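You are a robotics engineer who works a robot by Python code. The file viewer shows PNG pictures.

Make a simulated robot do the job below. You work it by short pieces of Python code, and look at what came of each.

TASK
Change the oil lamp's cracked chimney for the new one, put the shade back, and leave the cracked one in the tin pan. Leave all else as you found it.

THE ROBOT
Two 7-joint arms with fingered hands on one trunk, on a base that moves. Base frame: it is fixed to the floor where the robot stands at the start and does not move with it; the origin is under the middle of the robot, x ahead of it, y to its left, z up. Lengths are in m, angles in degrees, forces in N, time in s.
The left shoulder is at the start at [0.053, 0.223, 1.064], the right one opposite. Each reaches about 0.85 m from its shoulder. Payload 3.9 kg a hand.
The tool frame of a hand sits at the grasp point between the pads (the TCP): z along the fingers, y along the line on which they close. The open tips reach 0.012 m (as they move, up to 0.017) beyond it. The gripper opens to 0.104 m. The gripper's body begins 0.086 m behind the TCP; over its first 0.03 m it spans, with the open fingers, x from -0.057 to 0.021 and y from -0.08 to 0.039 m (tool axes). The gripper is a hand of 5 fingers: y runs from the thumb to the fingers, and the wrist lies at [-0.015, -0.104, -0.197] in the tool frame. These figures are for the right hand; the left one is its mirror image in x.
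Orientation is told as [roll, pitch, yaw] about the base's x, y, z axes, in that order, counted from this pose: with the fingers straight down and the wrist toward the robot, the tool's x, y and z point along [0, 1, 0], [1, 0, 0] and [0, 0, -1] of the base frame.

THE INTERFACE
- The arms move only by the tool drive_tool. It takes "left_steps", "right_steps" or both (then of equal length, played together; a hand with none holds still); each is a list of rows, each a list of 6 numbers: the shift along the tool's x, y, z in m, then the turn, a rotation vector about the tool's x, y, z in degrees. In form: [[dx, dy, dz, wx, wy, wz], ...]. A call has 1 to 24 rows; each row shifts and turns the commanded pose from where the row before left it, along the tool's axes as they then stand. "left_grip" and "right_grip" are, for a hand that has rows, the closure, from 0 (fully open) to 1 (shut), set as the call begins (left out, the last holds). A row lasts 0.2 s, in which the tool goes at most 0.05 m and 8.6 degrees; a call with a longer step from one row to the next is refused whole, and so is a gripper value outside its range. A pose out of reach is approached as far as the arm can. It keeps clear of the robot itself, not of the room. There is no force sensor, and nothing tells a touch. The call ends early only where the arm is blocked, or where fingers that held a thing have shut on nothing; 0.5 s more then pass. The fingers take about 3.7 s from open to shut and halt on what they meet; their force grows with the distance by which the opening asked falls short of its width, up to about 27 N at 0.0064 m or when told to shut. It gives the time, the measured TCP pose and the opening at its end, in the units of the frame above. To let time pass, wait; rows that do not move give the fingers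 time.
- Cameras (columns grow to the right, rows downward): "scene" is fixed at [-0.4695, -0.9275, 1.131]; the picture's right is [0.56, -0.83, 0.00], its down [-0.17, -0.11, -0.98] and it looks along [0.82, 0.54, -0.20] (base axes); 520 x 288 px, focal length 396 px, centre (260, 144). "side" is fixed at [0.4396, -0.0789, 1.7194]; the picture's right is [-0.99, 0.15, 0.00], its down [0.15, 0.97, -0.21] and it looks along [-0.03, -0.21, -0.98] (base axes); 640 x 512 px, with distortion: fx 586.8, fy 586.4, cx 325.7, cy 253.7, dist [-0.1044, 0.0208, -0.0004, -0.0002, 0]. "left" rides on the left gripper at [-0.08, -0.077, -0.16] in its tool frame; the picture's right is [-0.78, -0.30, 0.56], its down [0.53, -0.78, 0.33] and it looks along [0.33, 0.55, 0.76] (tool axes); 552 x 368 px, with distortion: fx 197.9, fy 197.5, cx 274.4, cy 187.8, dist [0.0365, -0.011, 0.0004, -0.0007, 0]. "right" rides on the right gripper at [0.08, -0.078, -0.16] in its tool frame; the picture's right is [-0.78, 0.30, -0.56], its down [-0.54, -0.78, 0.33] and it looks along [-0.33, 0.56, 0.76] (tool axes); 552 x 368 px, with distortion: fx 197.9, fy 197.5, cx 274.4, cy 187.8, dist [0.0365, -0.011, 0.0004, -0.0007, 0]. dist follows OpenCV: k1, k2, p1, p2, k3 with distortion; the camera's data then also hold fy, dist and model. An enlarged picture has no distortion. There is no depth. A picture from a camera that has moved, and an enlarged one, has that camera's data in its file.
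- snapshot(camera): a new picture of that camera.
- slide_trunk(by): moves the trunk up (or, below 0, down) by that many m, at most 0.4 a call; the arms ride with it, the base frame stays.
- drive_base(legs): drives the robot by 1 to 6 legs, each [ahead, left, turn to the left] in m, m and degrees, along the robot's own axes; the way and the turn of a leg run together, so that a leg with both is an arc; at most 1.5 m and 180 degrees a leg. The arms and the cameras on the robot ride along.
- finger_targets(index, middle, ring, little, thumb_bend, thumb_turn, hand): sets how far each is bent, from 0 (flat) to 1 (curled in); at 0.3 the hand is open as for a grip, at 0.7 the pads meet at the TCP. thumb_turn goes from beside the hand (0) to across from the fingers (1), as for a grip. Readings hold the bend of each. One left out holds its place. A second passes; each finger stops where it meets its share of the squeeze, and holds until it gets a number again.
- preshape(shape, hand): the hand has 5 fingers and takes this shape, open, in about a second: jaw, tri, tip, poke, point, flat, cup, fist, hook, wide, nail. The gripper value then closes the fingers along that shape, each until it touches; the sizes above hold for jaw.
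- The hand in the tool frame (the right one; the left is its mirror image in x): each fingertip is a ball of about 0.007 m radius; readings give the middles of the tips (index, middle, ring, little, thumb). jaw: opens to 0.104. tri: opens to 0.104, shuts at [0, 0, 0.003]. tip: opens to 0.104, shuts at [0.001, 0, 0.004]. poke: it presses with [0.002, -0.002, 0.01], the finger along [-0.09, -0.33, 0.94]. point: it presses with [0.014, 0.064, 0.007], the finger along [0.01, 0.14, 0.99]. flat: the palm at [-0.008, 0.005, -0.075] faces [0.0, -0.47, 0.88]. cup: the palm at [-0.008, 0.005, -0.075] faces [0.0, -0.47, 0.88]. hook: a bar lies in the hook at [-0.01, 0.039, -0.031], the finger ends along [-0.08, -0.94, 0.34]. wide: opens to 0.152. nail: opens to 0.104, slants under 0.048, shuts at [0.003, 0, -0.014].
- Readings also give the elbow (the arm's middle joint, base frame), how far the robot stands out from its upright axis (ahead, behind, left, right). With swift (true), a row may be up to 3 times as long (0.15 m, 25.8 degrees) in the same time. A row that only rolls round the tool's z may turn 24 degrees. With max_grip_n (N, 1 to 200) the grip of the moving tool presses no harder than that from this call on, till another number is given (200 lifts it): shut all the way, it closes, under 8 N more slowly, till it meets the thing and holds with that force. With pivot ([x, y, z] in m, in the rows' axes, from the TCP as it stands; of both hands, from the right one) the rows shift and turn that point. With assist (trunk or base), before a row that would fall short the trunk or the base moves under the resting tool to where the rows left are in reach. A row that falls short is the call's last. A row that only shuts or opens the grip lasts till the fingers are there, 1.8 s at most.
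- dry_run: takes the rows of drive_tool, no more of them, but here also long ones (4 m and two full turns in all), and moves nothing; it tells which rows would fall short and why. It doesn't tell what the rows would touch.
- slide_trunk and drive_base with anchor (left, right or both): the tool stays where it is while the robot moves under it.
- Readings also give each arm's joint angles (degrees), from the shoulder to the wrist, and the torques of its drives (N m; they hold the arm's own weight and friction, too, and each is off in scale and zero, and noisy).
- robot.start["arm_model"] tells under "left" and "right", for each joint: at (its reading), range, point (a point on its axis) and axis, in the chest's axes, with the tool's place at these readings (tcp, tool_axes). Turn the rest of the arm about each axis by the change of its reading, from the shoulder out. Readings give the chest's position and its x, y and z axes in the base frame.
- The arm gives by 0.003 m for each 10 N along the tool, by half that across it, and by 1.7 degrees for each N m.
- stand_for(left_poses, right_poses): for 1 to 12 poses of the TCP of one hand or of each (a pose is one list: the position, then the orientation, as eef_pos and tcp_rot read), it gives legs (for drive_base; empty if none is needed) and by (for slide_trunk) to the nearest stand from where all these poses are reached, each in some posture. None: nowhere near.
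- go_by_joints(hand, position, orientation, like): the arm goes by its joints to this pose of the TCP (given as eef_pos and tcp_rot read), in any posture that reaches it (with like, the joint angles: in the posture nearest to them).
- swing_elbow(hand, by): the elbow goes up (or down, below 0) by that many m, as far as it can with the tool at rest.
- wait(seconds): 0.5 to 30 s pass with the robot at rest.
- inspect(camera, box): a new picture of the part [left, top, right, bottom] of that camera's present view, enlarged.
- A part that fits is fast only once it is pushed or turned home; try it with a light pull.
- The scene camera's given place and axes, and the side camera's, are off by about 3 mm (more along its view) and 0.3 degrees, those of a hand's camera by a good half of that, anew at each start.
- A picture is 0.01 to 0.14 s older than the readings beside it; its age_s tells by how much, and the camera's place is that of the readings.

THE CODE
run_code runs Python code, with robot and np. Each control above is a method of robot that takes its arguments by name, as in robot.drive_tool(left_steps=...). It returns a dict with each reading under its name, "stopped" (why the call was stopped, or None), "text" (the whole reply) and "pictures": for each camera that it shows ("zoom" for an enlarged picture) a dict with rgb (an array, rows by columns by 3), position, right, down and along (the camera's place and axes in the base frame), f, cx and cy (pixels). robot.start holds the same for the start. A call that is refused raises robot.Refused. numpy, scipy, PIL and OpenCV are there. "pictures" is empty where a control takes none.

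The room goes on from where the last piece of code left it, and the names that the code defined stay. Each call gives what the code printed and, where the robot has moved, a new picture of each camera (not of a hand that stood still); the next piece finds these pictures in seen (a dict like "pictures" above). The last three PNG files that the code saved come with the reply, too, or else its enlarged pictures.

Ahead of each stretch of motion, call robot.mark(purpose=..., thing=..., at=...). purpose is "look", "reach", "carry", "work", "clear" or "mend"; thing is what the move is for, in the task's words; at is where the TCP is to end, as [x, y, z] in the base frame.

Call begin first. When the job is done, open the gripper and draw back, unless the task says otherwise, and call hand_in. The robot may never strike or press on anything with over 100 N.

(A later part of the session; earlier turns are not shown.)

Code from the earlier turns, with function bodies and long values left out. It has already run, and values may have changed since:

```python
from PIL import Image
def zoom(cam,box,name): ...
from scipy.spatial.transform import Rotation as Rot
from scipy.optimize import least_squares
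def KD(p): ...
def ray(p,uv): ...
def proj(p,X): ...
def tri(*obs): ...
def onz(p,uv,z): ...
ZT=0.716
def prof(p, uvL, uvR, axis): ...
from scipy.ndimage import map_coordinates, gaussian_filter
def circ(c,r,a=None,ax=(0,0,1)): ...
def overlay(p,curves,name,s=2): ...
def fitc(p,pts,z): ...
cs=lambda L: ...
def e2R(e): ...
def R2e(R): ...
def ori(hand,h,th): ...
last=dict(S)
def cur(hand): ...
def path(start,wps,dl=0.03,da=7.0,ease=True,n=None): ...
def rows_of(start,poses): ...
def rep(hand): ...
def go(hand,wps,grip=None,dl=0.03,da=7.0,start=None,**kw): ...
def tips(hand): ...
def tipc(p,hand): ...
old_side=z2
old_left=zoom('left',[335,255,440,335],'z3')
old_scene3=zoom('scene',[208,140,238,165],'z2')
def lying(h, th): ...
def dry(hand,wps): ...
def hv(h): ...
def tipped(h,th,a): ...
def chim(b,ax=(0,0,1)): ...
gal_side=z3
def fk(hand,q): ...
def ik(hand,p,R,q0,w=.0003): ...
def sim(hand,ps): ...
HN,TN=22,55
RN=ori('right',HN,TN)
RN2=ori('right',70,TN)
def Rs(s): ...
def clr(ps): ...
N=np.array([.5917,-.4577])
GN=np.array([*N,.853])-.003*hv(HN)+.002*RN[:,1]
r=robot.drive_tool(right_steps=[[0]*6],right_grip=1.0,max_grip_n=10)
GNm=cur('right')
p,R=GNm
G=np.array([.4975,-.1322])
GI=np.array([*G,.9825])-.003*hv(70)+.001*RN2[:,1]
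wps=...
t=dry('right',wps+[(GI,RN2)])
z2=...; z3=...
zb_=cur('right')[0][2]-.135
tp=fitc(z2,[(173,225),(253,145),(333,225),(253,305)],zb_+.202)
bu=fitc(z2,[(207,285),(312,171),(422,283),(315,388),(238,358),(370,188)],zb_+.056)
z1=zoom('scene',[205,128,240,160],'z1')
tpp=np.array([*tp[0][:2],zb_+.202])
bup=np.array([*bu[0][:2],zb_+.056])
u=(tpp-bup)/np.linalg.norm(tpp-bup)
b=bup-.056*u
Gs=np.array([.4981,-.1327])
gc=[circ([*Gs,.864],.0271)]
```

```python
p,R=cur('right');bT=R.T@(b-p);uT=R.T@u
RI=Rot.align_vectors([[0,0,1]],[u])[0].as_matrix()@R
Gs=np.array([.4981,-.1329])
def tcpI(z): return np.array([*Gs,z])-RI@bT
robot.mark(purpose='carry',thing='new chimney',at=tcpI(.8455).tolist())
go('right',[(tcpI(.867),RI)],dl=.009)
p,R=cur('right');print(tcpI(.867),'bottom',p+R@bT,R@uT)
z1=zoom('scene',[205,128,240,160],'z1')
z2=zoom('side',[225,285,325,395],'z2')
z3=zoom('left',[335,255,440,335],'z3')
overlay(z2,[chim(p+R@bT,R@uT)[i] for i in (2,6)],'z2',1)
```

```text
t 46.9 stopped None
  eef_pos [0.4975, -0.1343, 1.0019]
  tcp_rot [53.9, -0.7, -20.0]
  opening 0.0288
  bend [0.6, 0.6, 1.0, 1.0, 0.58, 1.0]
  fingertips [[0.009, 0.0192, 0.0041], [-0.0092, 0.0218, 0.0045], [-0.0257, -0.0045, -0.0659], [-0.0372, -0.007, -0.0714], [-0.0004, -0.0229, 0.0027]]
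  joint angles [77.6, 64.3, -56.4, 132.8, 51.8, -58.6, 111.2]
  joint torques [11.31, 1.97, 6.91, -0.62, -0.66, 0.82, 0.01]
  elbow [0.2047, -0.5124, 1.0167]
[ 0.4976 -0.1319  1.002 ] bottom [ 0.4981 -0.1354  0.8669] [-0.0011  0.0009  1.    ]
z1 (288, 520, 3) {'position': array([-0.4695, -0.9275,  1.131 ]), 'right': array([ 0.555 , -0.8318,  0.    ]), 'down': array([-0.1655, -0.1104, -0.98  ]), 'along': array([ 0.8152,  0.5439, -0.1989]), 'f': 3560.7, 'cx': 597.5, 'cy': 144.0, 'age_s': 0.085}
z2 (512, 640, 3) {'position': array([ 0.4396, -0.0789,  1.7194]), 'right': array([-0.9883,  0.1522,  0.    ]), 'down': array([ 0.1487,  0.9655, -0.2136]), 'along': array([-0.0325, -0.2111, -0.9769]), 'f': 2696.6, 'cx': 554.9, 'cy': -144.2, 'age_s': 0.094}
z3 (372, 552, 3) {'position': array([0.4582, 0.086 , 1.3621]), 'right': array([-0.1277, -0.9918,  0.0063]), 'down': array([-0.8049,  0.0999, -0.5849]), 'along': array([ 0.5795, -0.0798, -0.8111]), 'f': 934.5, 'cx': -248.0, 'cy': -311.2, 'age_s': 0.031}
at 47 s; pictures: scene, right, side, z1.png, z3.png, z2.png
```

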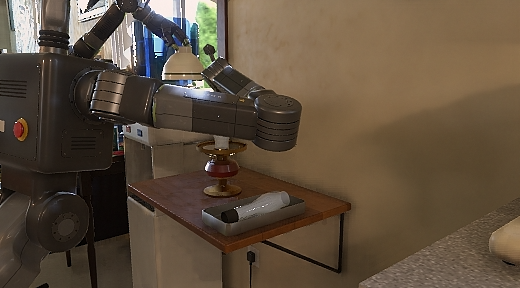

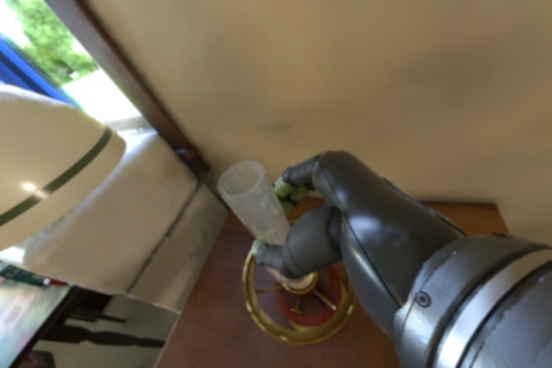

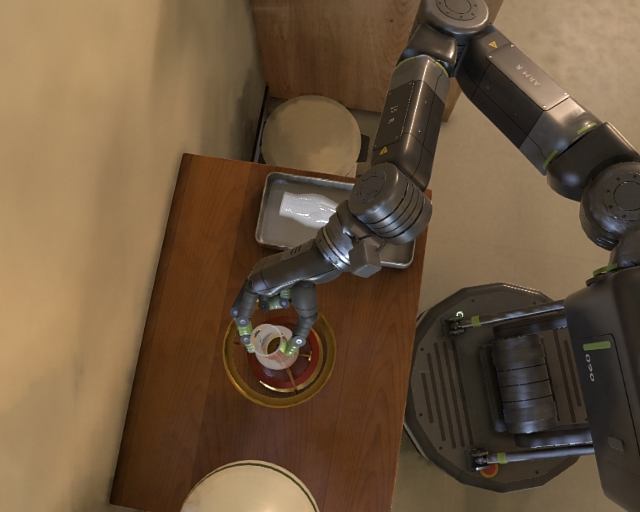

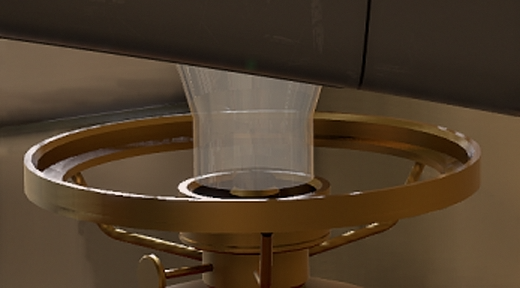

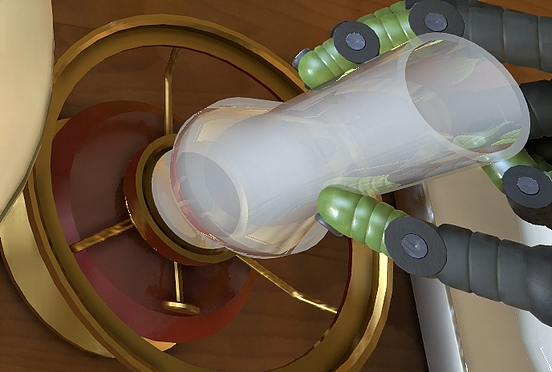

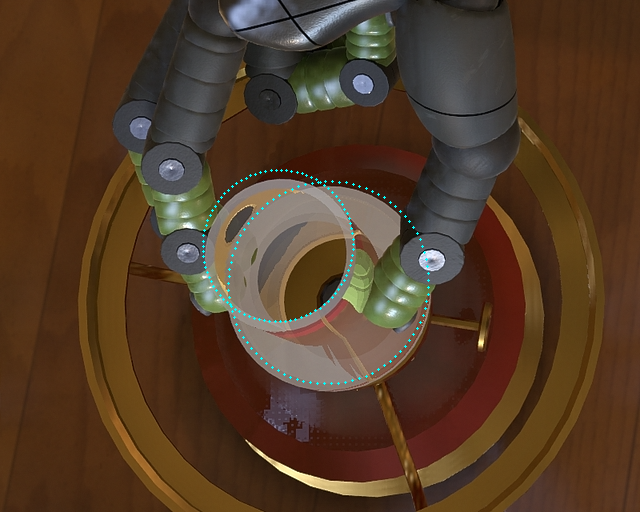

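```python
p,R=cur('right')
robot.mark(purpose='carry',thing='new chimney',at=(p+[0,0,-.0225]).tolist())
go('right',[(p+[-.0002,0,-.0225],R)],dl=.005)
z1=zoom('scene',[208,140,238,165],'z1')
z2=zoom('side',[220,290,340,410],'z2')
z3=zoom('left',[335,255,440,335],'z3')
Image.fromarray(np.hstack([old_scene3['rgb'],z1['rgb']])).save('z1.png')
Image.fromarray(np.hstack([old_side['rgb'],z2['rgb']])).save('z2.png')
Image.fromarray(np.hstack([old_left['rgb'],z3['rgb']])).save('z3.png')
```

```text
t 48.6 stopped None
  eef_pos [0.496, -0.132, 0.986]
  tcp_rot [54.2, -1.2, -20.0]
  opening 0.0297
  bend [0.61, 0.6, 1.0, 1.0, 0.59, 0.99]
  fingertips [[0.0097, 0.0199, 0.0027], [-0.0088, 0.0209, 0.0035], [-0.0257, -0.0045, -0.0659], [-0.0372, -0.007, -0.0714], [0.0024, -0.0233, 0.0031]]
  joint angles [74.4, 64.8, -57.0, 133.3, 47.7, -56.2, 112.3]
  joint torques [4.32, 3.6, 1.09, -0.44, 0.57, -1.33, -0.45]
  elbow [0.1973, -0.5126, 1.0108]
z1 (288, 520, 3) {'position': array([-0.4695, -0.9275,  1.131 ]), 'right': array([ 0.555 , -0.8318,  0.    ]), 'down': array([-0.1655, -0.1104, -0.98  ]), 'along': array([ 0.8152,  0.5439, -0.1989]), 'f': 4557.7, 'cx': 686.2, 'cy': 46.1, 'age_s': 0.124}
z2 (512, 640, 3) {'position': array([ 0.4396, -0.0789,  1.7194]), 'right': array([-0.9883,  0.1522,  0.    ]), 'down': array([ 0.1487,  0.9655, -0.2136]), 'along': array([-0.0325, -0.2111, -0.9769]), 'f': 2466.6, 'cx': 514.1, 'cy': -152.8, 'age_s': 0.066}
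z3 (372, 552, 3) {'position': array([0.4589, 0.0871, 1.3614]), 'right': array([-0.1253, -0.9921,  0.0054]), 'down': array([-0.8054,  0.0986, -0.5844]), 'along': array([ 0.5794, -0.0775, -0.8114]), 'f': 934.5, 'cx': -248.0, 'cy': -311.2, 'age_s': 0.037}
at 49 s; pictures: scene, right, side, z1.png, z2.png, z3.png
```

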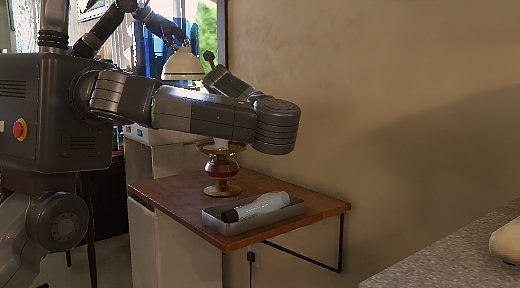

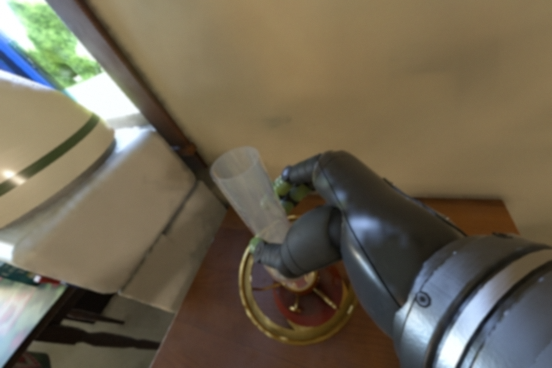

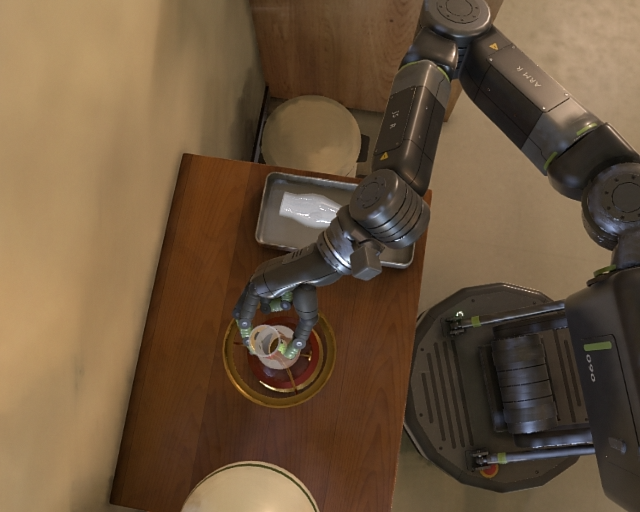

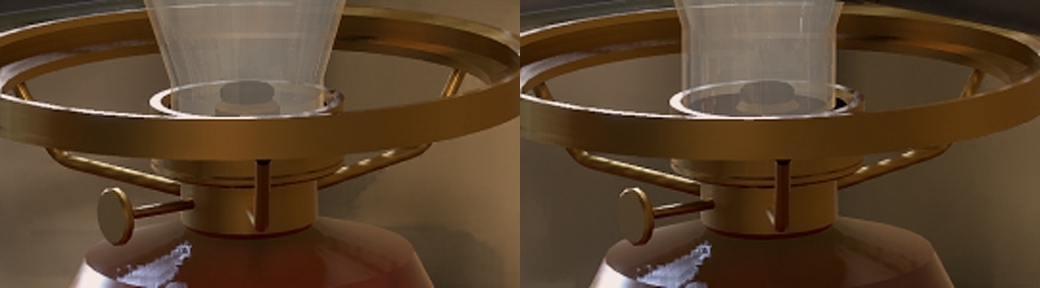

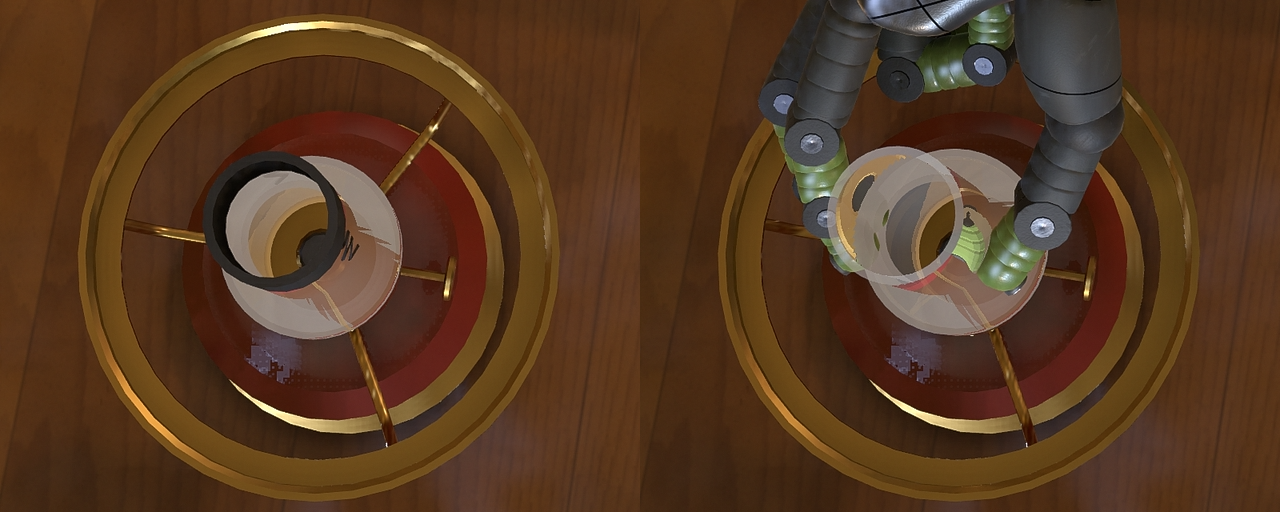

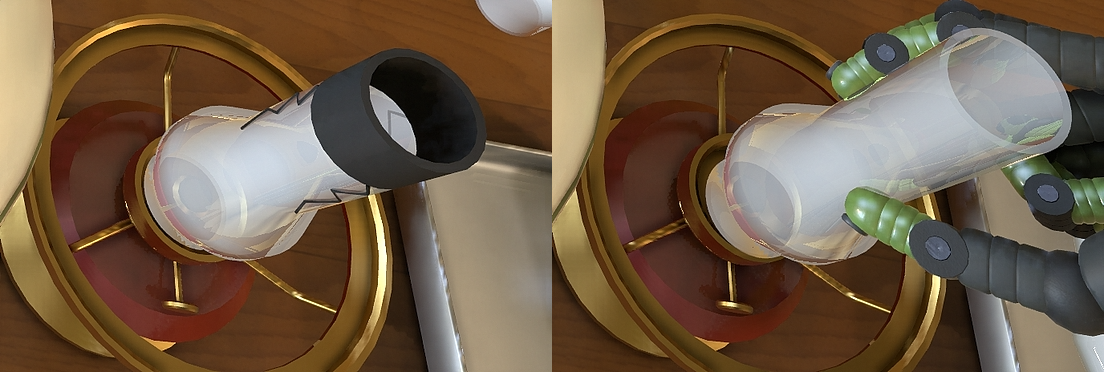

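```python
p,R=cur('right')
robot.mark(purpose='mend',thing='new chimney',at=(p+[0.001,0,.004]).tolist())
go('right',[(p+[0.0005,0,.0095],R)],dl=.005)
z1=zoom('scene',[208,135,238,160],'z1')
z2=zoom('side',[235,305,325,395],'z2')
z3=zoom('left',[345,270,405,320],'z3')
```

```text
t 49.5 stopped None
  eef_pos [0.4963, -0.1335, 0.9889]
  tcp_rot [53.7, -0.7, -20.0]
  opening 0.0286
  bend [0.62, 0.6, 1.0, 1.0, 0.58, 1.0]
  fingertips [[0.009, 0.0176, 0.0026], [-0.0099, 0.0208, 0.003], [-0.0257, -0.0045, -0.0659], [-0.0372, -0.007, -0.0714], [-0.0018, -0.024, 0.0026]]
  joint angles [75.3, 64.8, -56.6, 133.3, 49.5, -57.4, 111.9]
  joint torques [10.33, 3.76, 6.47, -0.32, -0.78, 0.65, -0.03]
  elbow [0.2008, -0.5109, 1.0114]
z1 (288, 520, 3) {'position': array([-0.4695, -0.9275,  1.131 ]), 'right': array([ 0.555 , -0.8318,  0.    ]), 'down': array([-0.1655, -0.1104, -0.98  ]), 'along': array([ 0.8152,  0.5439, -0.1989]), 'f': 4557.7, 'cx': 686.2, 'cy': 103.7, 'age_s': 0.11}
z2 (512, 640, 3) {'position': array([ 0.4396, -0.0789,  1.7194]), 'right': array([-0.9883,  0.1522,  0.    ]), 'down': array([ 0.1487,  0.9655, -0.2136]), 'along': array([-0.0325, -0.2111, -0.9769]), 'f': 3290.2, 'cx': 578.3, 'cy': -288.1, 'age_s': 0.118}
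z3 (372, 552, 3) {'position': array([0.4596, 0.0859, 1.3625]), 'right': array([-0.1288, -0.9917,  0.0042]), 'down': array([-0.8053,  0.1022, -0.584 ]), 'along': array([ 0.5787, -0.0786, -0.8118]), 'f': 1493.0, 'cx': -471.1, 'cy': -610.7, 'age_s': 0.056}
at 49 s; pictures: scene, side, z1.png, z2.png, z3.png
```

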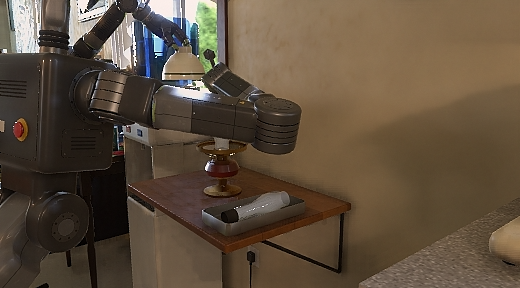

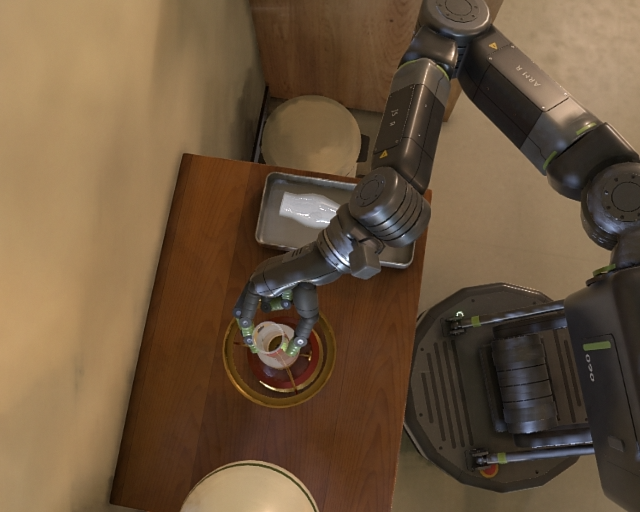

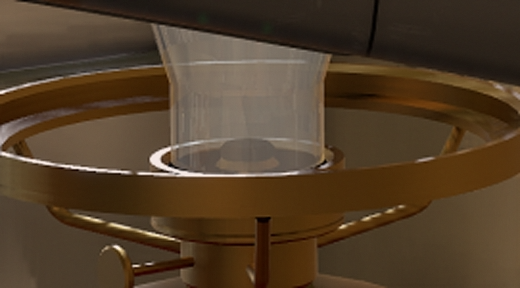

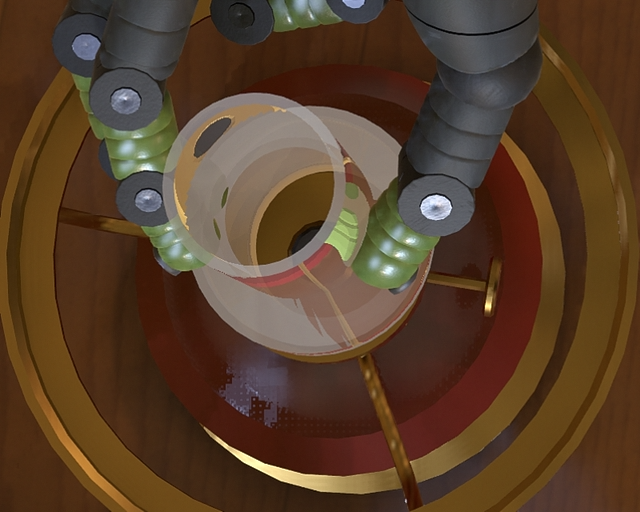

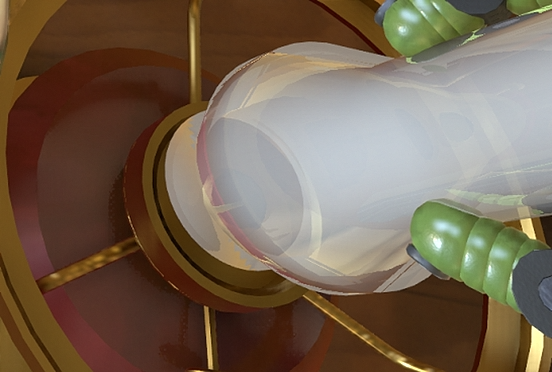

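```python
def edgefit(p,c,r,angs,w=.0012,fixr=True):
    im=gaussian_filter(p['rgb'].astype(float),(0.8,0.8,0));pts=[]
    for a in np.radians(angs):
        rr=np.linspace(r-w,r+w,41);X=np.array(c)+np.outer(rr,[np.cos(a),np.sin(a),0]);uv=proj(p,X)-.5
        v=np.stack([map_coordinates(im[...,k],[uv[:,1],uv[:,0]],order=3) for k in range(3)],1)
        g=np.linalg.norm(np.gradient(v,axis=0),axis=1);pts.append(X[g.argmax(),:2])
    pts=np.array(pts)
    if fixr: s=least_squares(lambda q:np.linalg.norm(pts-q[:2],axis=1)-r,c[:2],loss='cauchy',f_scale=.0002)
    else: s=least_squares(lambda q:np.linalg.norm(pts-q[:2],axis=1)-q[2],[*c[:2],r],loss='cauchy',f_scale=.0002)
    return s.x,np.median(np.abs(s.fun)).round(5)
f0=fitc(z3,[(204,111),(180,124),(168,146),(164,172),(170,203),(188,235),(215,259),(245,270),(268,270)],.8635)
g0=fitc(z3,[(165,119),(147,148),(143,180),(152,220),(180,265),(215,292),(255,307),(290,302)],.8615)
print(f0,g0)
f1=edgefit(z3,[*f0[0][:2],.8635],.0217,np.arange(20,200,6));g1=edgefit(z3,[*g0[0][:2],.8615],.0271,np.arange(30,190,6));g2=edgefit(z3,[*g0[0][:2],.8615],.024,np.arange(30,190,6))
print(f1,g1,g2)
tp=fitc(z2,[(163,186),(255,93),(348,186),(255,278)],.8635+.202);bu=fitc(z2,[(313,106),(312,355),(196,273),(228,322),(380,126),(415,300)],.8635+.056)
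print(tp,bu,'gal',fitc(gal_side,[(216,255),(321,149),(427,256),(322,363)],.8615))
overlay(z3,[circ([*f1[0],.8635],.0217),circ([*g1[0],.8615],.0271)],'o3')
overlay(z1,[circ([.4985,-.1337,.8635],.0217),circ([.4985,-.1337,.8615],.0271)],'o1')
```

```text
(array([ 0.4981, -0.1339,  0.0214]), np.float64(0.0003)) (array([ 0.4954, -0.1336,  0.0273]), np.float64(0.0003))
(array([ 0.498 , -0.1347]), np.float64(8e-05)) (array([ 0.4951, -0.1331]), np.float64(5e-05)) (array([ 0.495 , -0.1328]), np.float64(8e-05))
(array([ 0.4953, -0.1355,  0.0182]), np.float64(0.0001)) (array([ 0.4955, -0.1354,  0.0296]), np.float64(0.0002)) gal (array([ 0.4982, -0.1327,  0.0272]), np.float64(0.0))
at 49 s; pictures: o3.png, o1.png
```

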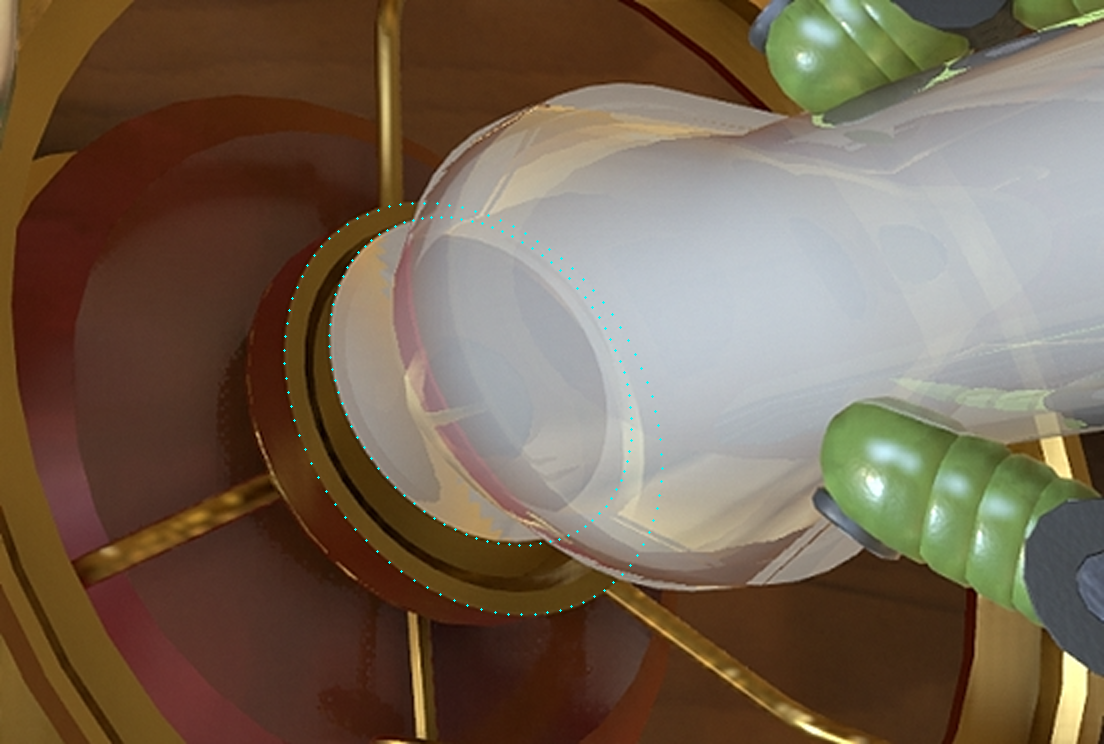

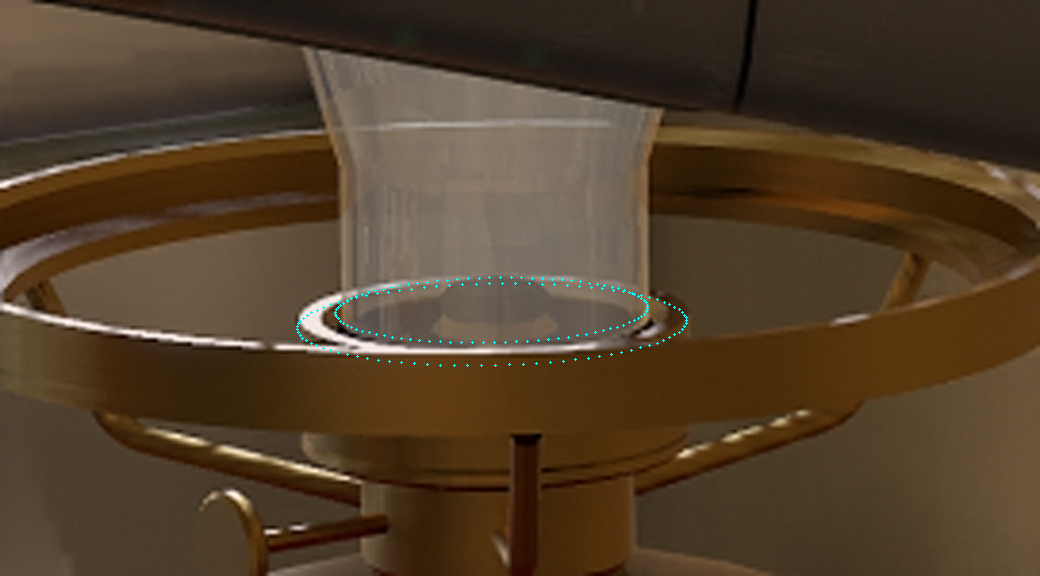

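```python
import time
a1,a2,a3=z1,z2,z3
time.sleep(0.6)
z1=zoom('scene',[208,135,238,160],'z1')
z2=zoom('side',[235,305,325,395],'z2')
z3=zoom('left',[345,270,405,320],'z3')
for n,a,b_ in (('z1',a1,z1),('z2',a2,z2),('z3',a3,z3)): Image.fromarray(np.hstack([a['rgb'],b_['rgb']])).save(n+'.png')
r=robot.snapshot(camera='right');print(r['text'])
```

```text
z1 (288, 520, 3) {'position': array([-0.4695, -0.9275,  1.131 ]), 'right': array([ 0.555 , -0.8318,  0.    ]), 'down': array([-0.1655, -0.1104, -0.98  ]), 'along': array([ 0.8152,  0.5439, -0.1989]), 'f': 4557.7, 'cx': 686.2, 'cy': 103.7, 'age_s': 0.11}
z2 (512, 640, 3) {'position': array([ 0.4396, -0.0789,  1.7194]), 'right': array([-0.9883,  0.1522,  0.    ]), 'down': array([ 0.1487,  0.9655, -0.2136]), 'along': array([-0.0325, -0.2111, -0.9769]), 'f': 3290.2, 'cx': 578.3, 'cy': -288.1, 'age_s': 0.118}
z3 (372, 552, 3) {'position': array([0.4596, 0.0859, 1.3625]), 'right': array([-0.1288, -0.9917,  0.0042]), 'down': array([-0.8053,  0.1022, -0.584 ]), 'along': array([ 0.5787, -0.0786, -0.8118]), 'f': 1493.0, 'cx': -471.1, 'cy': -610.7, 'age_s': 0.056}
taken
at 49 s; pictures: z1.png, z2.png, z3.png
```

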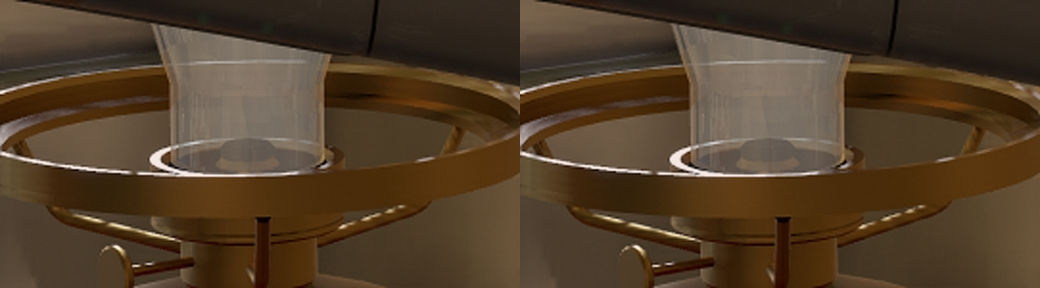

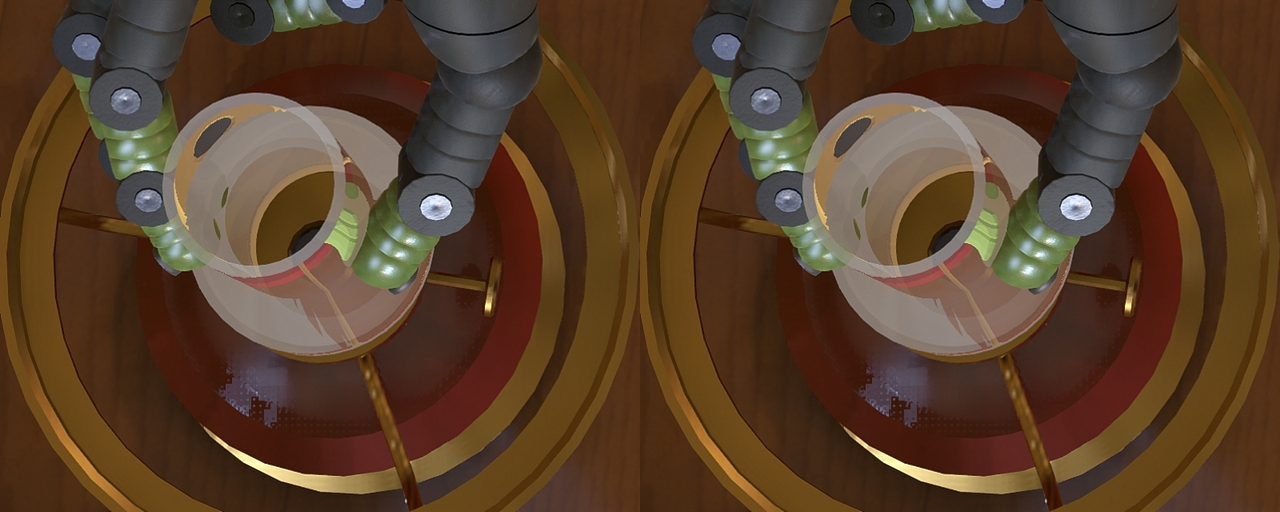

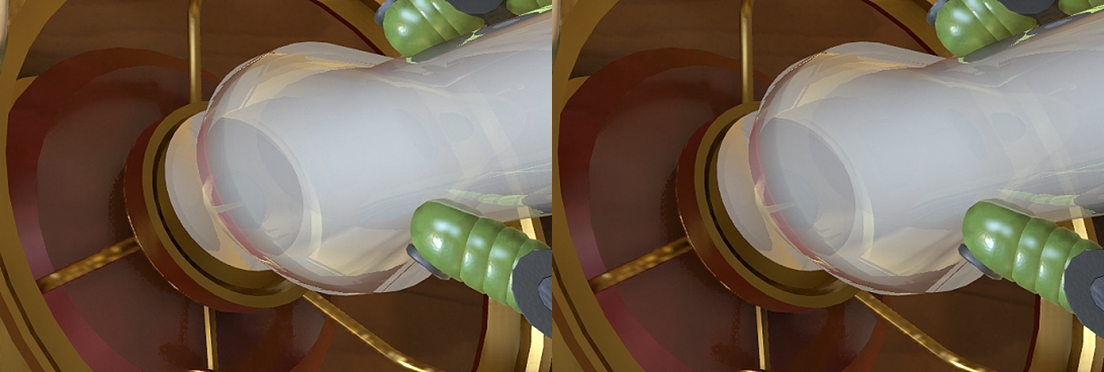

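```python
a4=robot.inspect(camera='left',box=[335,255,455,335])['pictures']['zoom']
last.update(robot.wait(seconds=0.5));rep('right')
z1=zoom('scene',[208,135,238,160],'z1')
z2=zoom('side',[235,305,325,395],'z2')
z3=zoom('left',[345,270,405,320],'z3')
z4=robot.inspect(camera='left',box=[335,255,455,335])['pictures']['zoom']
for n,a,b_ in (('z1',a1,z1),('z2',a2,z2)): Image.fromarray(np.hstack([a['rgb'],b_['rgb']])).save(n+'.png')
Image.fromarray(np.vstack([np.hstack([a3['rgb'],z3['rgb']]),np.hstack([a4['rgb'],z4['rgb']])])).save('z3.png')
```

```text
t 50.0 stopped None
  eef_pos [0.4961, -0.1333, 0.989]
  tcp_rot [53.8, -0.8, -20.0]
  opening 0.0286
  bend [0.62, 0.6, 1.0, 1.0, 0.58, 1.0]
  fingertips [[0.009, 0.0176, 0.0026], [-0.0099, 0.0208, 0.003], [-0.0257, -0.0045, -0.0659], [-0.0372, -0.007, -0.0714], [-0.0018, -0.024, 0.0026]]
  joint angles [75.2, 64.8, -56.6, 133.3, 49.4, -57.4, 111.9]
  joint torques [10.52, 3.27, 6.67, -0.65, -0.73, 0.68, -0.09]
  elbow [0.2008, -0.5109, 1.0114]
z1 (288, 520, 3) {'position': array([-0.4695, -0.9275,  1.131 ]), 'right': array([ 0.555 , -0.8318,  0.    ]), 'down': array([-0.1655, -0.1104, -0.98  ]), 'along': array([ 0.8152,  0.5439, -0.1989]), 'f': 4557.7, 'cx': 686.2, 'cy': 103.7, 'age_s': 0.088}
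z2 (512, 640, 3) {'position': array([ 0.4396, -0.0789,  1.7194]), 'right': array([-0.9883,  0.1522,  0.    ]), 'down': array([ 0.1487,  0.9655, -0.2136]), 'along': array([-0.0325, -0.2111, -0.9769]), 'f': 3290.2, 'cx': 578.3, 'cy': -288.1, 'age_s': 0.097}
z3 (372, 552, 3) {'position': array([0.4592, 0.086 , 1.3627]), 'right': array([-0.1288, -0.9917,  0.0041]), 'down': array([-0.805 ,  0.1022, -0.5844]), 'along': array([ 0.5792, -0.0786, -0.8115]), 'f': 1493.0, 'cx': -471.1, 'cy': -610.7, 'age_s': 0.034}
at 50 s; pictures: scene, side, z1.png, z2.png, z3.png
```

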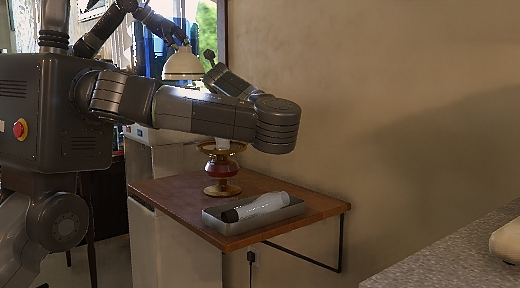

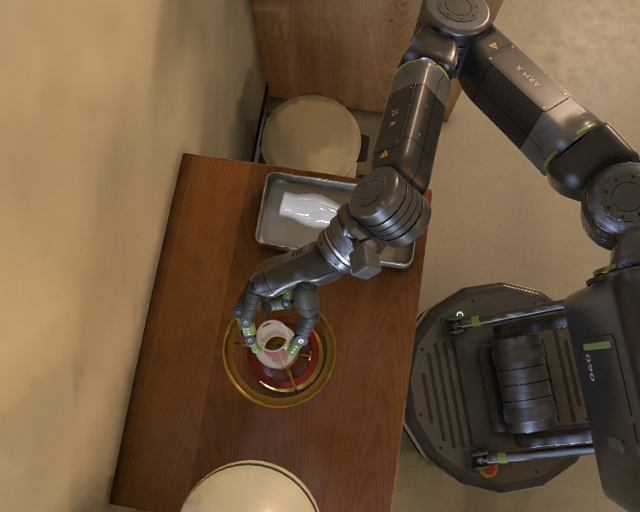

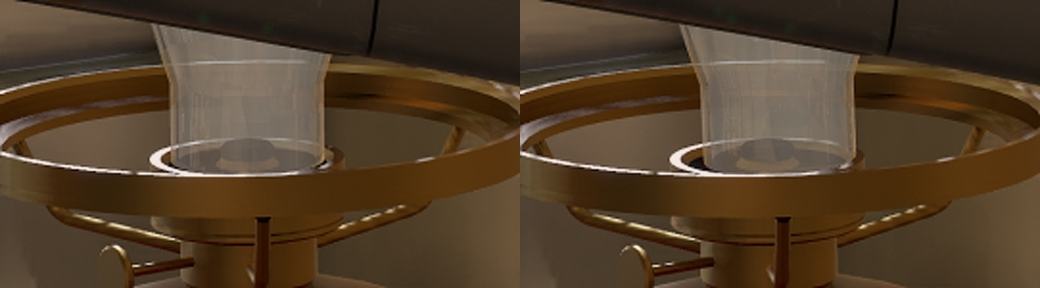

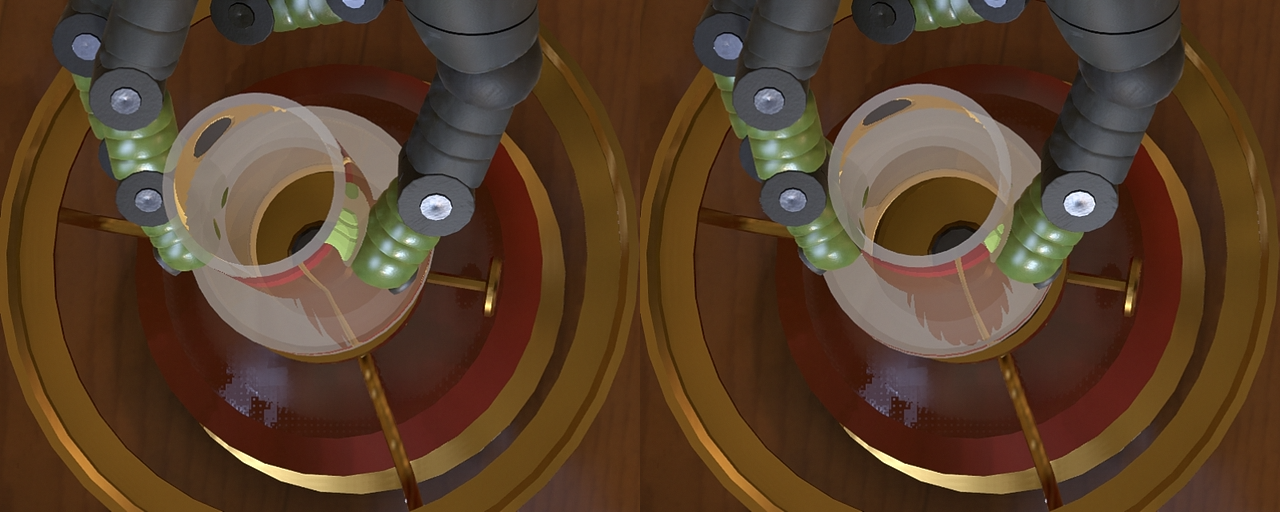

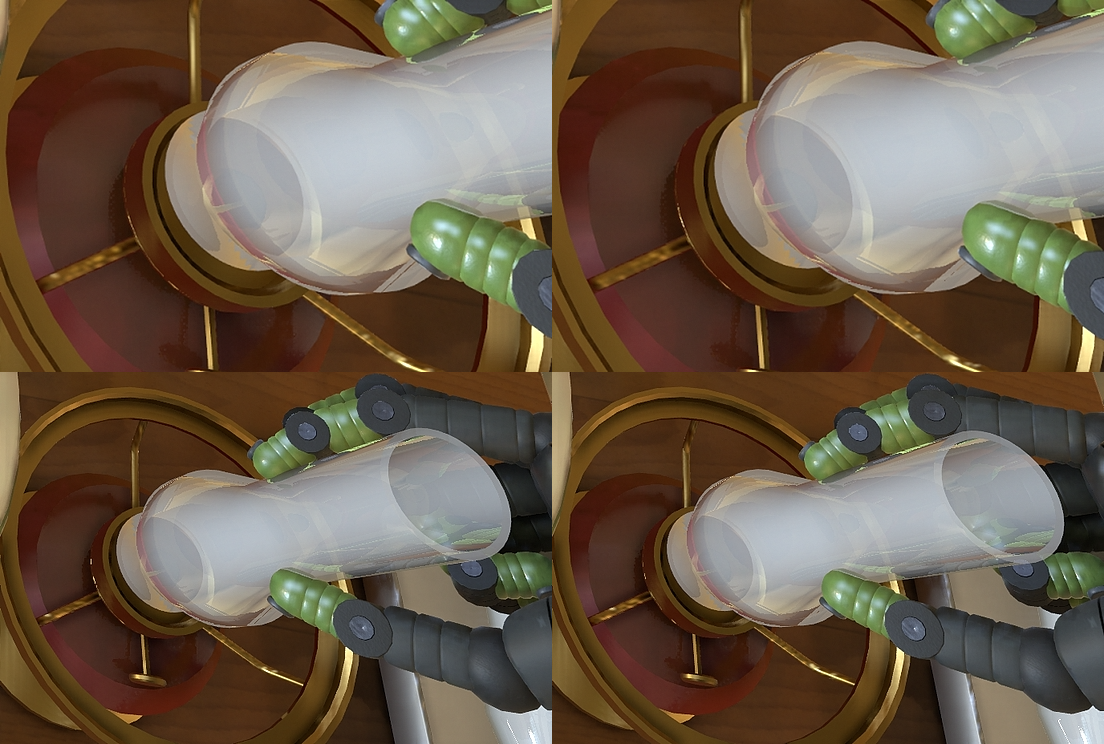

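```python
zb_=.8635
def sidefit(z2,zb_,tg,bg):
    tp=edgefit(z2,[*onz(z2,tg,zb_+.202)[:2],zb_+.202],.0181,np.arange(0,360,6),w=.001)
    bu=edgefit(z2,[*onz(z2,bg,zb_+.056)[:2],zb_+.056],.0298,np.arange(0,150,4),w=.0015)
    t=np.array([*tp[0],zb_+.202]);m=np.array([*bu[0],zb_+.056]);u=(t-m)/np.linalg.norm(t-m)
    print('top',tp,'bulge',bu,'foot',m-.056*u,u);return t,m-.056*u
def leftfit(z3,zb_,off):
    g=edgefit(z3,[.4951,-.1331,.8615],.0271,np.arange(30,190,6),w=.0015)[0];g=edgefit(z3,[*g,.8615],.0271,np.arange(30,190,6),w=.0008)
    f=edgefit(z3,[*(g[0]+off),zb_],.0217,np.arange(20,200,6),w=.002)[0];f=edgefit(z3,[*f,zb_],.0217,np.arange(20,200,6),w=.001)
    print('left',g,f,f[0]-g[0]);return f[0]-g[0]
t,bs=sidefit(z2,zb_,(281,176),(303,234))
off=leftfit(z3,zb_,[.003,-.0016])
Gs=np.array([.4982,-.1327]);print('side off',bs[:2]-Gs)
overlay(z2,[chim(bs,t-bs)[i] for i in (2,6)],'o2')
```

```text
top (array([ 0.4903, -0.1367]), np.float64(5e-05)) bulge (array([ 0.4983, -0.1354]), np.float64(9e-05)) foot [ 0.5014 -0.1349  0.8636] [-0.0547 -0.0087  0.9985]
left (array([ 0.4952, -0.1329]), np.float64(4e-05)) (array([ 0.4985, -0.1341]), np.float64(9e-05)) [ 0.0033 -0.0012]
side off [ 0.0032 -0.0022]
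at 50 s; pictures: o2.png
```

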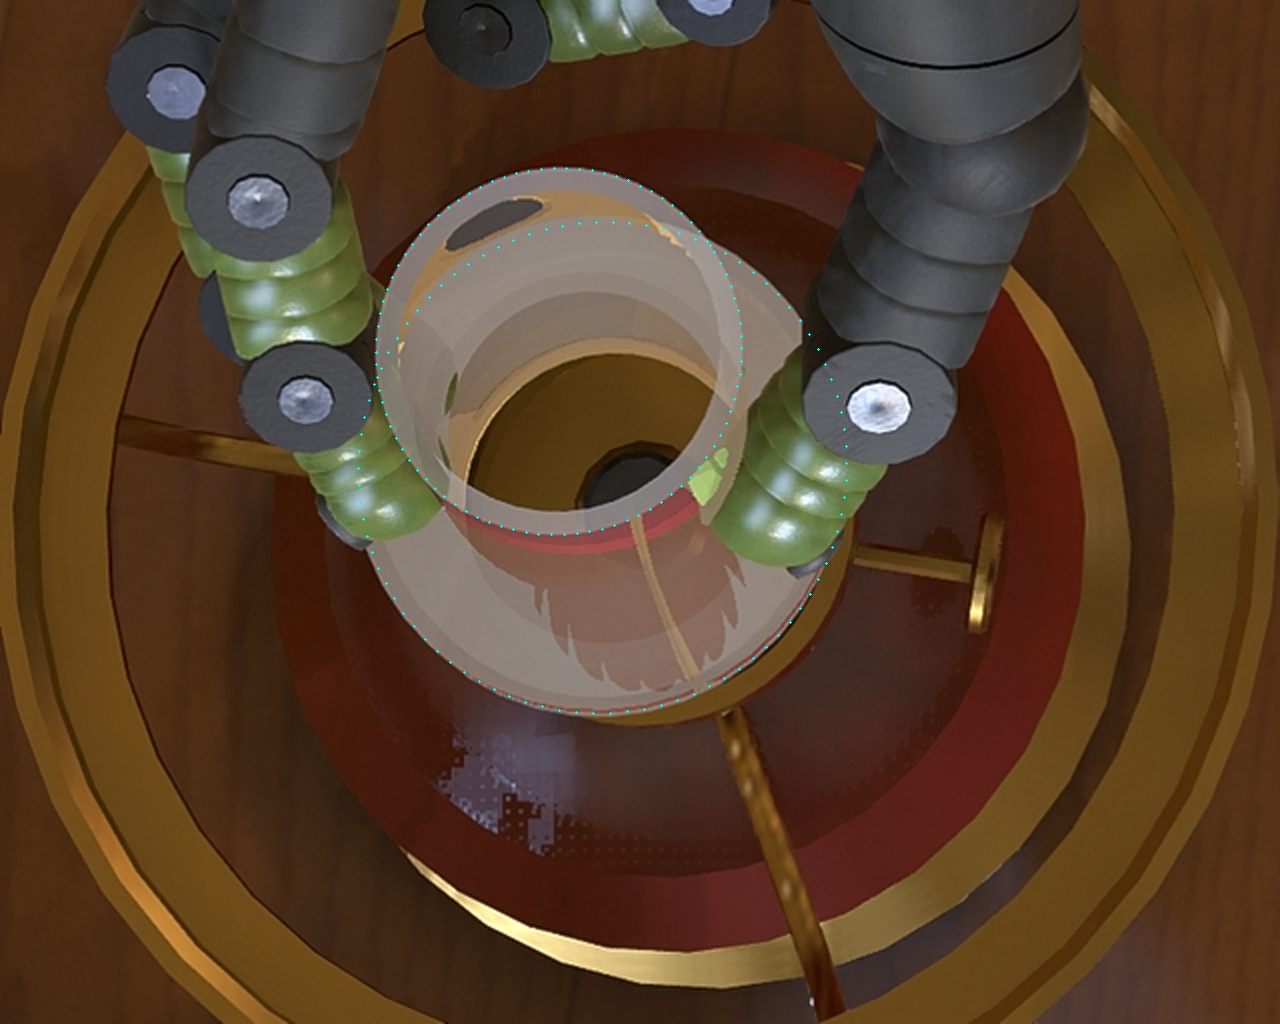

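```python
p,R=cur('right');u=(t-bs)/np.linalg.norm(t-bs)
Q=Rot.align_vectors([[0,0,1]],[u])[0].as_matrix()
pn=bs+[-.0032,.0017,0.0005]+Q@(p-bs);print(pn-p)
robot.mark(purpose='mend',thing='new chimney',at=pn.tolist())
go('right',[(pn,Q@R)],dl=.004,da=1.2)
z1=zoom('scene',[208,135,238,160],'z1')
z2=zoom('side',[235,305,325,395],'z2')
z3=zoom('left',[345,270,405,320],'z3')
off=leftfit(z3,.864,[0,0])
```

```text
[0.0037 0.0028 0.0006]
t 51.3 stopped None
  eef_pos [0.5013, -0.1309, 0.9895]
  tcp_rot [52.4, 1.9, -19.9]
  opening 0.0266
  bend [0.62, 0.6, 1.0, 1.0, 0.59, 1.0]
  fingertips [[0.009, 0.0176, 0.0026], [-0.0088, 0.0212, 0.0037], [-0.0257, -0.0045, -0.0659], [-0.0372, -0.007, -0.0714], [-0.0019, -0.0241, 0.0035]]
  joint angles [77.2, 62.9, -56.7, 131.1, 53.6, -60.0, 110.1]
  joint torques [11.24, 2.2, 6.86, -0.38, -0.74, 0.89, -0.07]
  elbow [0.2063, -0.5068, 1.0149]
z1 (288, 520, 3) {'position': array([-0.4695, -0.9275,  1.131 ]), 'right': array([ 0.555 , -0.8318,  0.    ]), 'down': array([-0.1655, -0.1104, -0.98  ]), 'along': array([ 0.8152,  0.5439, -0.1989]), 'f': 4557.7, 'cx': 686.2, 'cy': 103.7, 'age_s': 0.126}
z2 (512, 640, 3) {'position': array([ 0.4396, -0.0789,  1.7194]), 'right': array([-0.9883,  0.1522,  0.    ]), 'down': array([ 0.1487,  0.9655, -0.2136]), 'along': array([-0.0325, -0.2111, -0.9769]), 'f': 3290.2, 'cx': 578.3, 'cy': -288.1, 'age_s': 0.068}
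z3 (372, 552, 3) {'position': array([0.4594, 0.086 , 1.3625]), 'right': array([-0.1286, -0.9917,  0.0042]), 'down': array([-0.8052,  0.102 , -0.5841]), 'along': array([ 0.5788, -0.0784, -0.8117]), 'f': 1493.0, 'cx': -471.1, 'cy': -610.7, 'age_s': 0.038}
left (array([ 0.4951, -0.1331]), np.float64(3e-05)) (array([ 0.4946, -0.1307]), np.float64(0.00013)) [-0.0004  0.0024]
at 51 s; pictures: scene, right, side, z1.png, z2.png, z3.png
```

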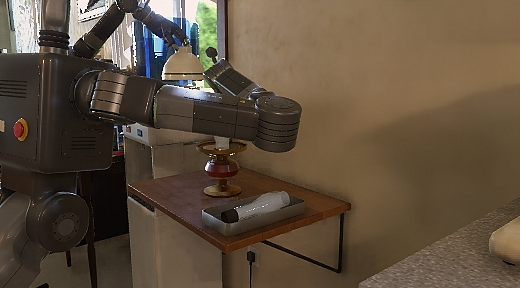

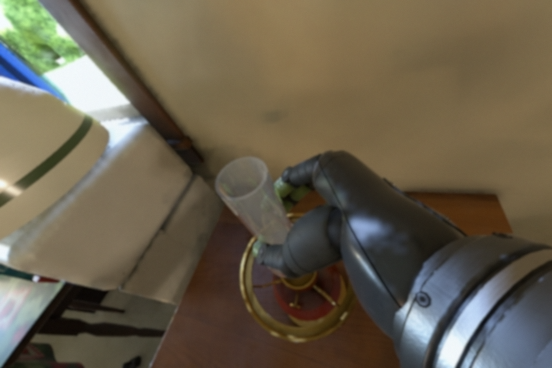

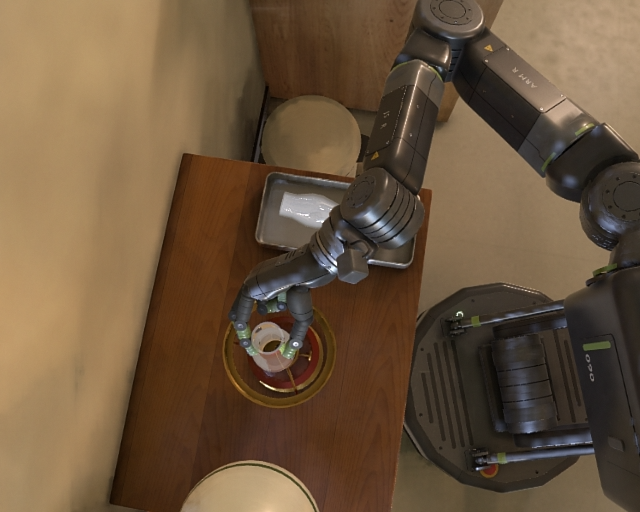

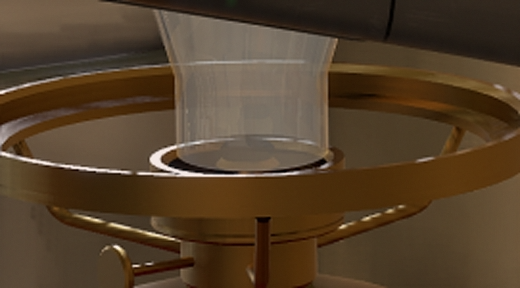

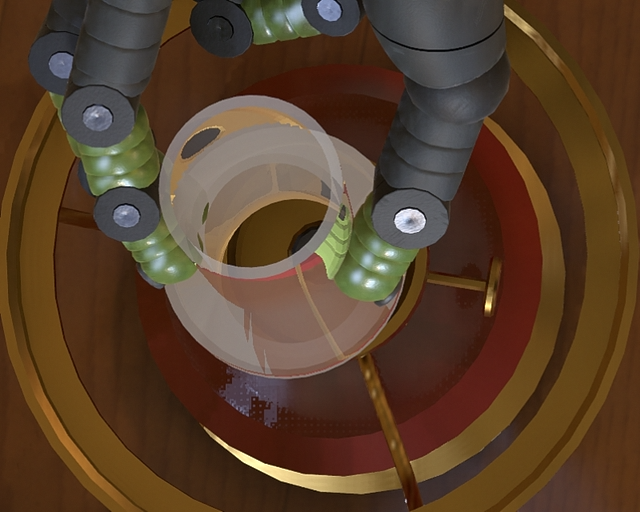

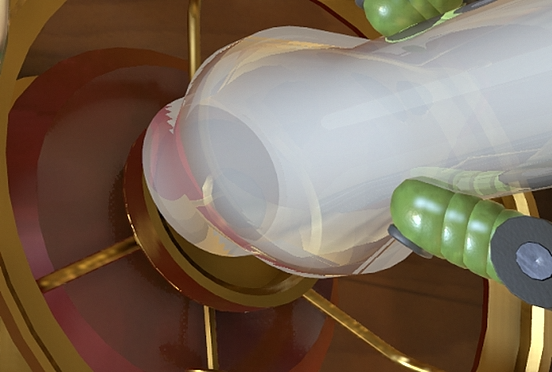

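```python
zb_=.8645
t,bs=sidefit(z2,zb_,(252,188),(284,252));print('side off',bs[:2]-Gs)
off=leftfit(z3,zb_,bs[:2]-Gs)
a2=z2
last.update(robot.wait(seconds=0.5));rep('right')
z2=zoom('side',[235,305,325,395],'z2')
z3=zoom('left',[345,270,405,320],'z3')
z1=zoom('left',[370,255,450,315],'z1')
t,bs=sidefit(z2,zb_,(252,188),(284,252));print('side off',bs[:2]-Gs)
off=leftfit(z3,zb_,bs[:2]-Gs)
```

```text
top (array([ 0.4962, -0.1352]), np.float64(9e-05)) bulge (array([ 0.5026, -0.1311]), np.float64(9e-05)) foot [ 0.505  -0.1296  0.8646] [-0.0437 -0.028   0.9987]
side off [0.0068 0.0031]
left (array([ 0.4951, -0.1331]), np.float64(3e-05)) (array([ 0.5022, -0.1288]), np.float64(6e-05)) [0.0071 0.0042]
t 51.8 stopped None
  eef_pos [0.5014, -0.1308, 0.9892]
  tcp_rot [52.4, 1.9, -19.9]
  opening 0.0266
  bend [0.62, 0.6, 1.0, 1.0, 0.59, 1.0]
  fingertips [[0.009, 0.0176, 0.0026], [-0.0094, 0.0193, 0.0029], [-0.0257, -0.0045, -0.0659], [-0.0372, -0.007, -0.0714], [0.0013, -0.0232, 0.004]]
  joint angles [77.2, 62.9, -56.8, 131.1, 53.5, -59.9, 110.1]
  joint torques [11.48, 2.47, 7.05, -0.23, -0.65, 0.84, 0.02]
  elbow [0.2063, -0.5068, 1.0149]
z2 (512, 640, 3) {'position': array([ 0.4396, -0.0789,  1.7194]), 'right': array([-0.9883,  0.1522,  0.    ]), 'down': array([ 0.1487,  0.9655, -0.2136]), 'along': array([-0.0325, -0.2111, -0.9769]), 'f': 3290.2, 'cx': 578.3, 'cy': -288.1, 'age_s': 0.113}
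z3 (372, 552, 3) {'position': array([0.4595, 0.086 , 1.3625]), 'right': array([-0.1286, -0.9917,  0.0042]), 'down': array([-0.8052,  0.102 , -0.5841]), 'along': array([ 0.5789, -0.0784, -0.8117]), 'f': 1493.0, 'cx': -471.1, 'cy': -610.7, 'age_s': 0.05}
z1 (372, 552, 3) {'position': array([0.4595, 0.086 , 1.3625]), 'right': array([-0.1286, -0.9917,  0.0042]), 'down': array([-0.8052,  0.102 , -0.5841]), 'along': array([ 0.5789, -0.0784, -0.8117]), 'f': 1242.2, 'cx': -558.4, 'cy': -413.2, 'age_s': 0.05}
top (array([ 0.4963, -0.1351]), np.float64(0.00057)) bulge (array([ 0.501 , -0.1304]), np.float64(0.00031)) foot [ 0.5029 -0.1286  0.8646] [-0.0325 -0.0324  0.9989]
side off [0.0047 0.0041]
left (array([ 0.4952, -0.1331]), np.float64(6e-05)) (array([ 0.498 , -0.1272]), np.float64(6e-05)) [0.0028 0.0059]
at 52 s; pictures: scene, side, z2.png, z3.png, z1.png
```

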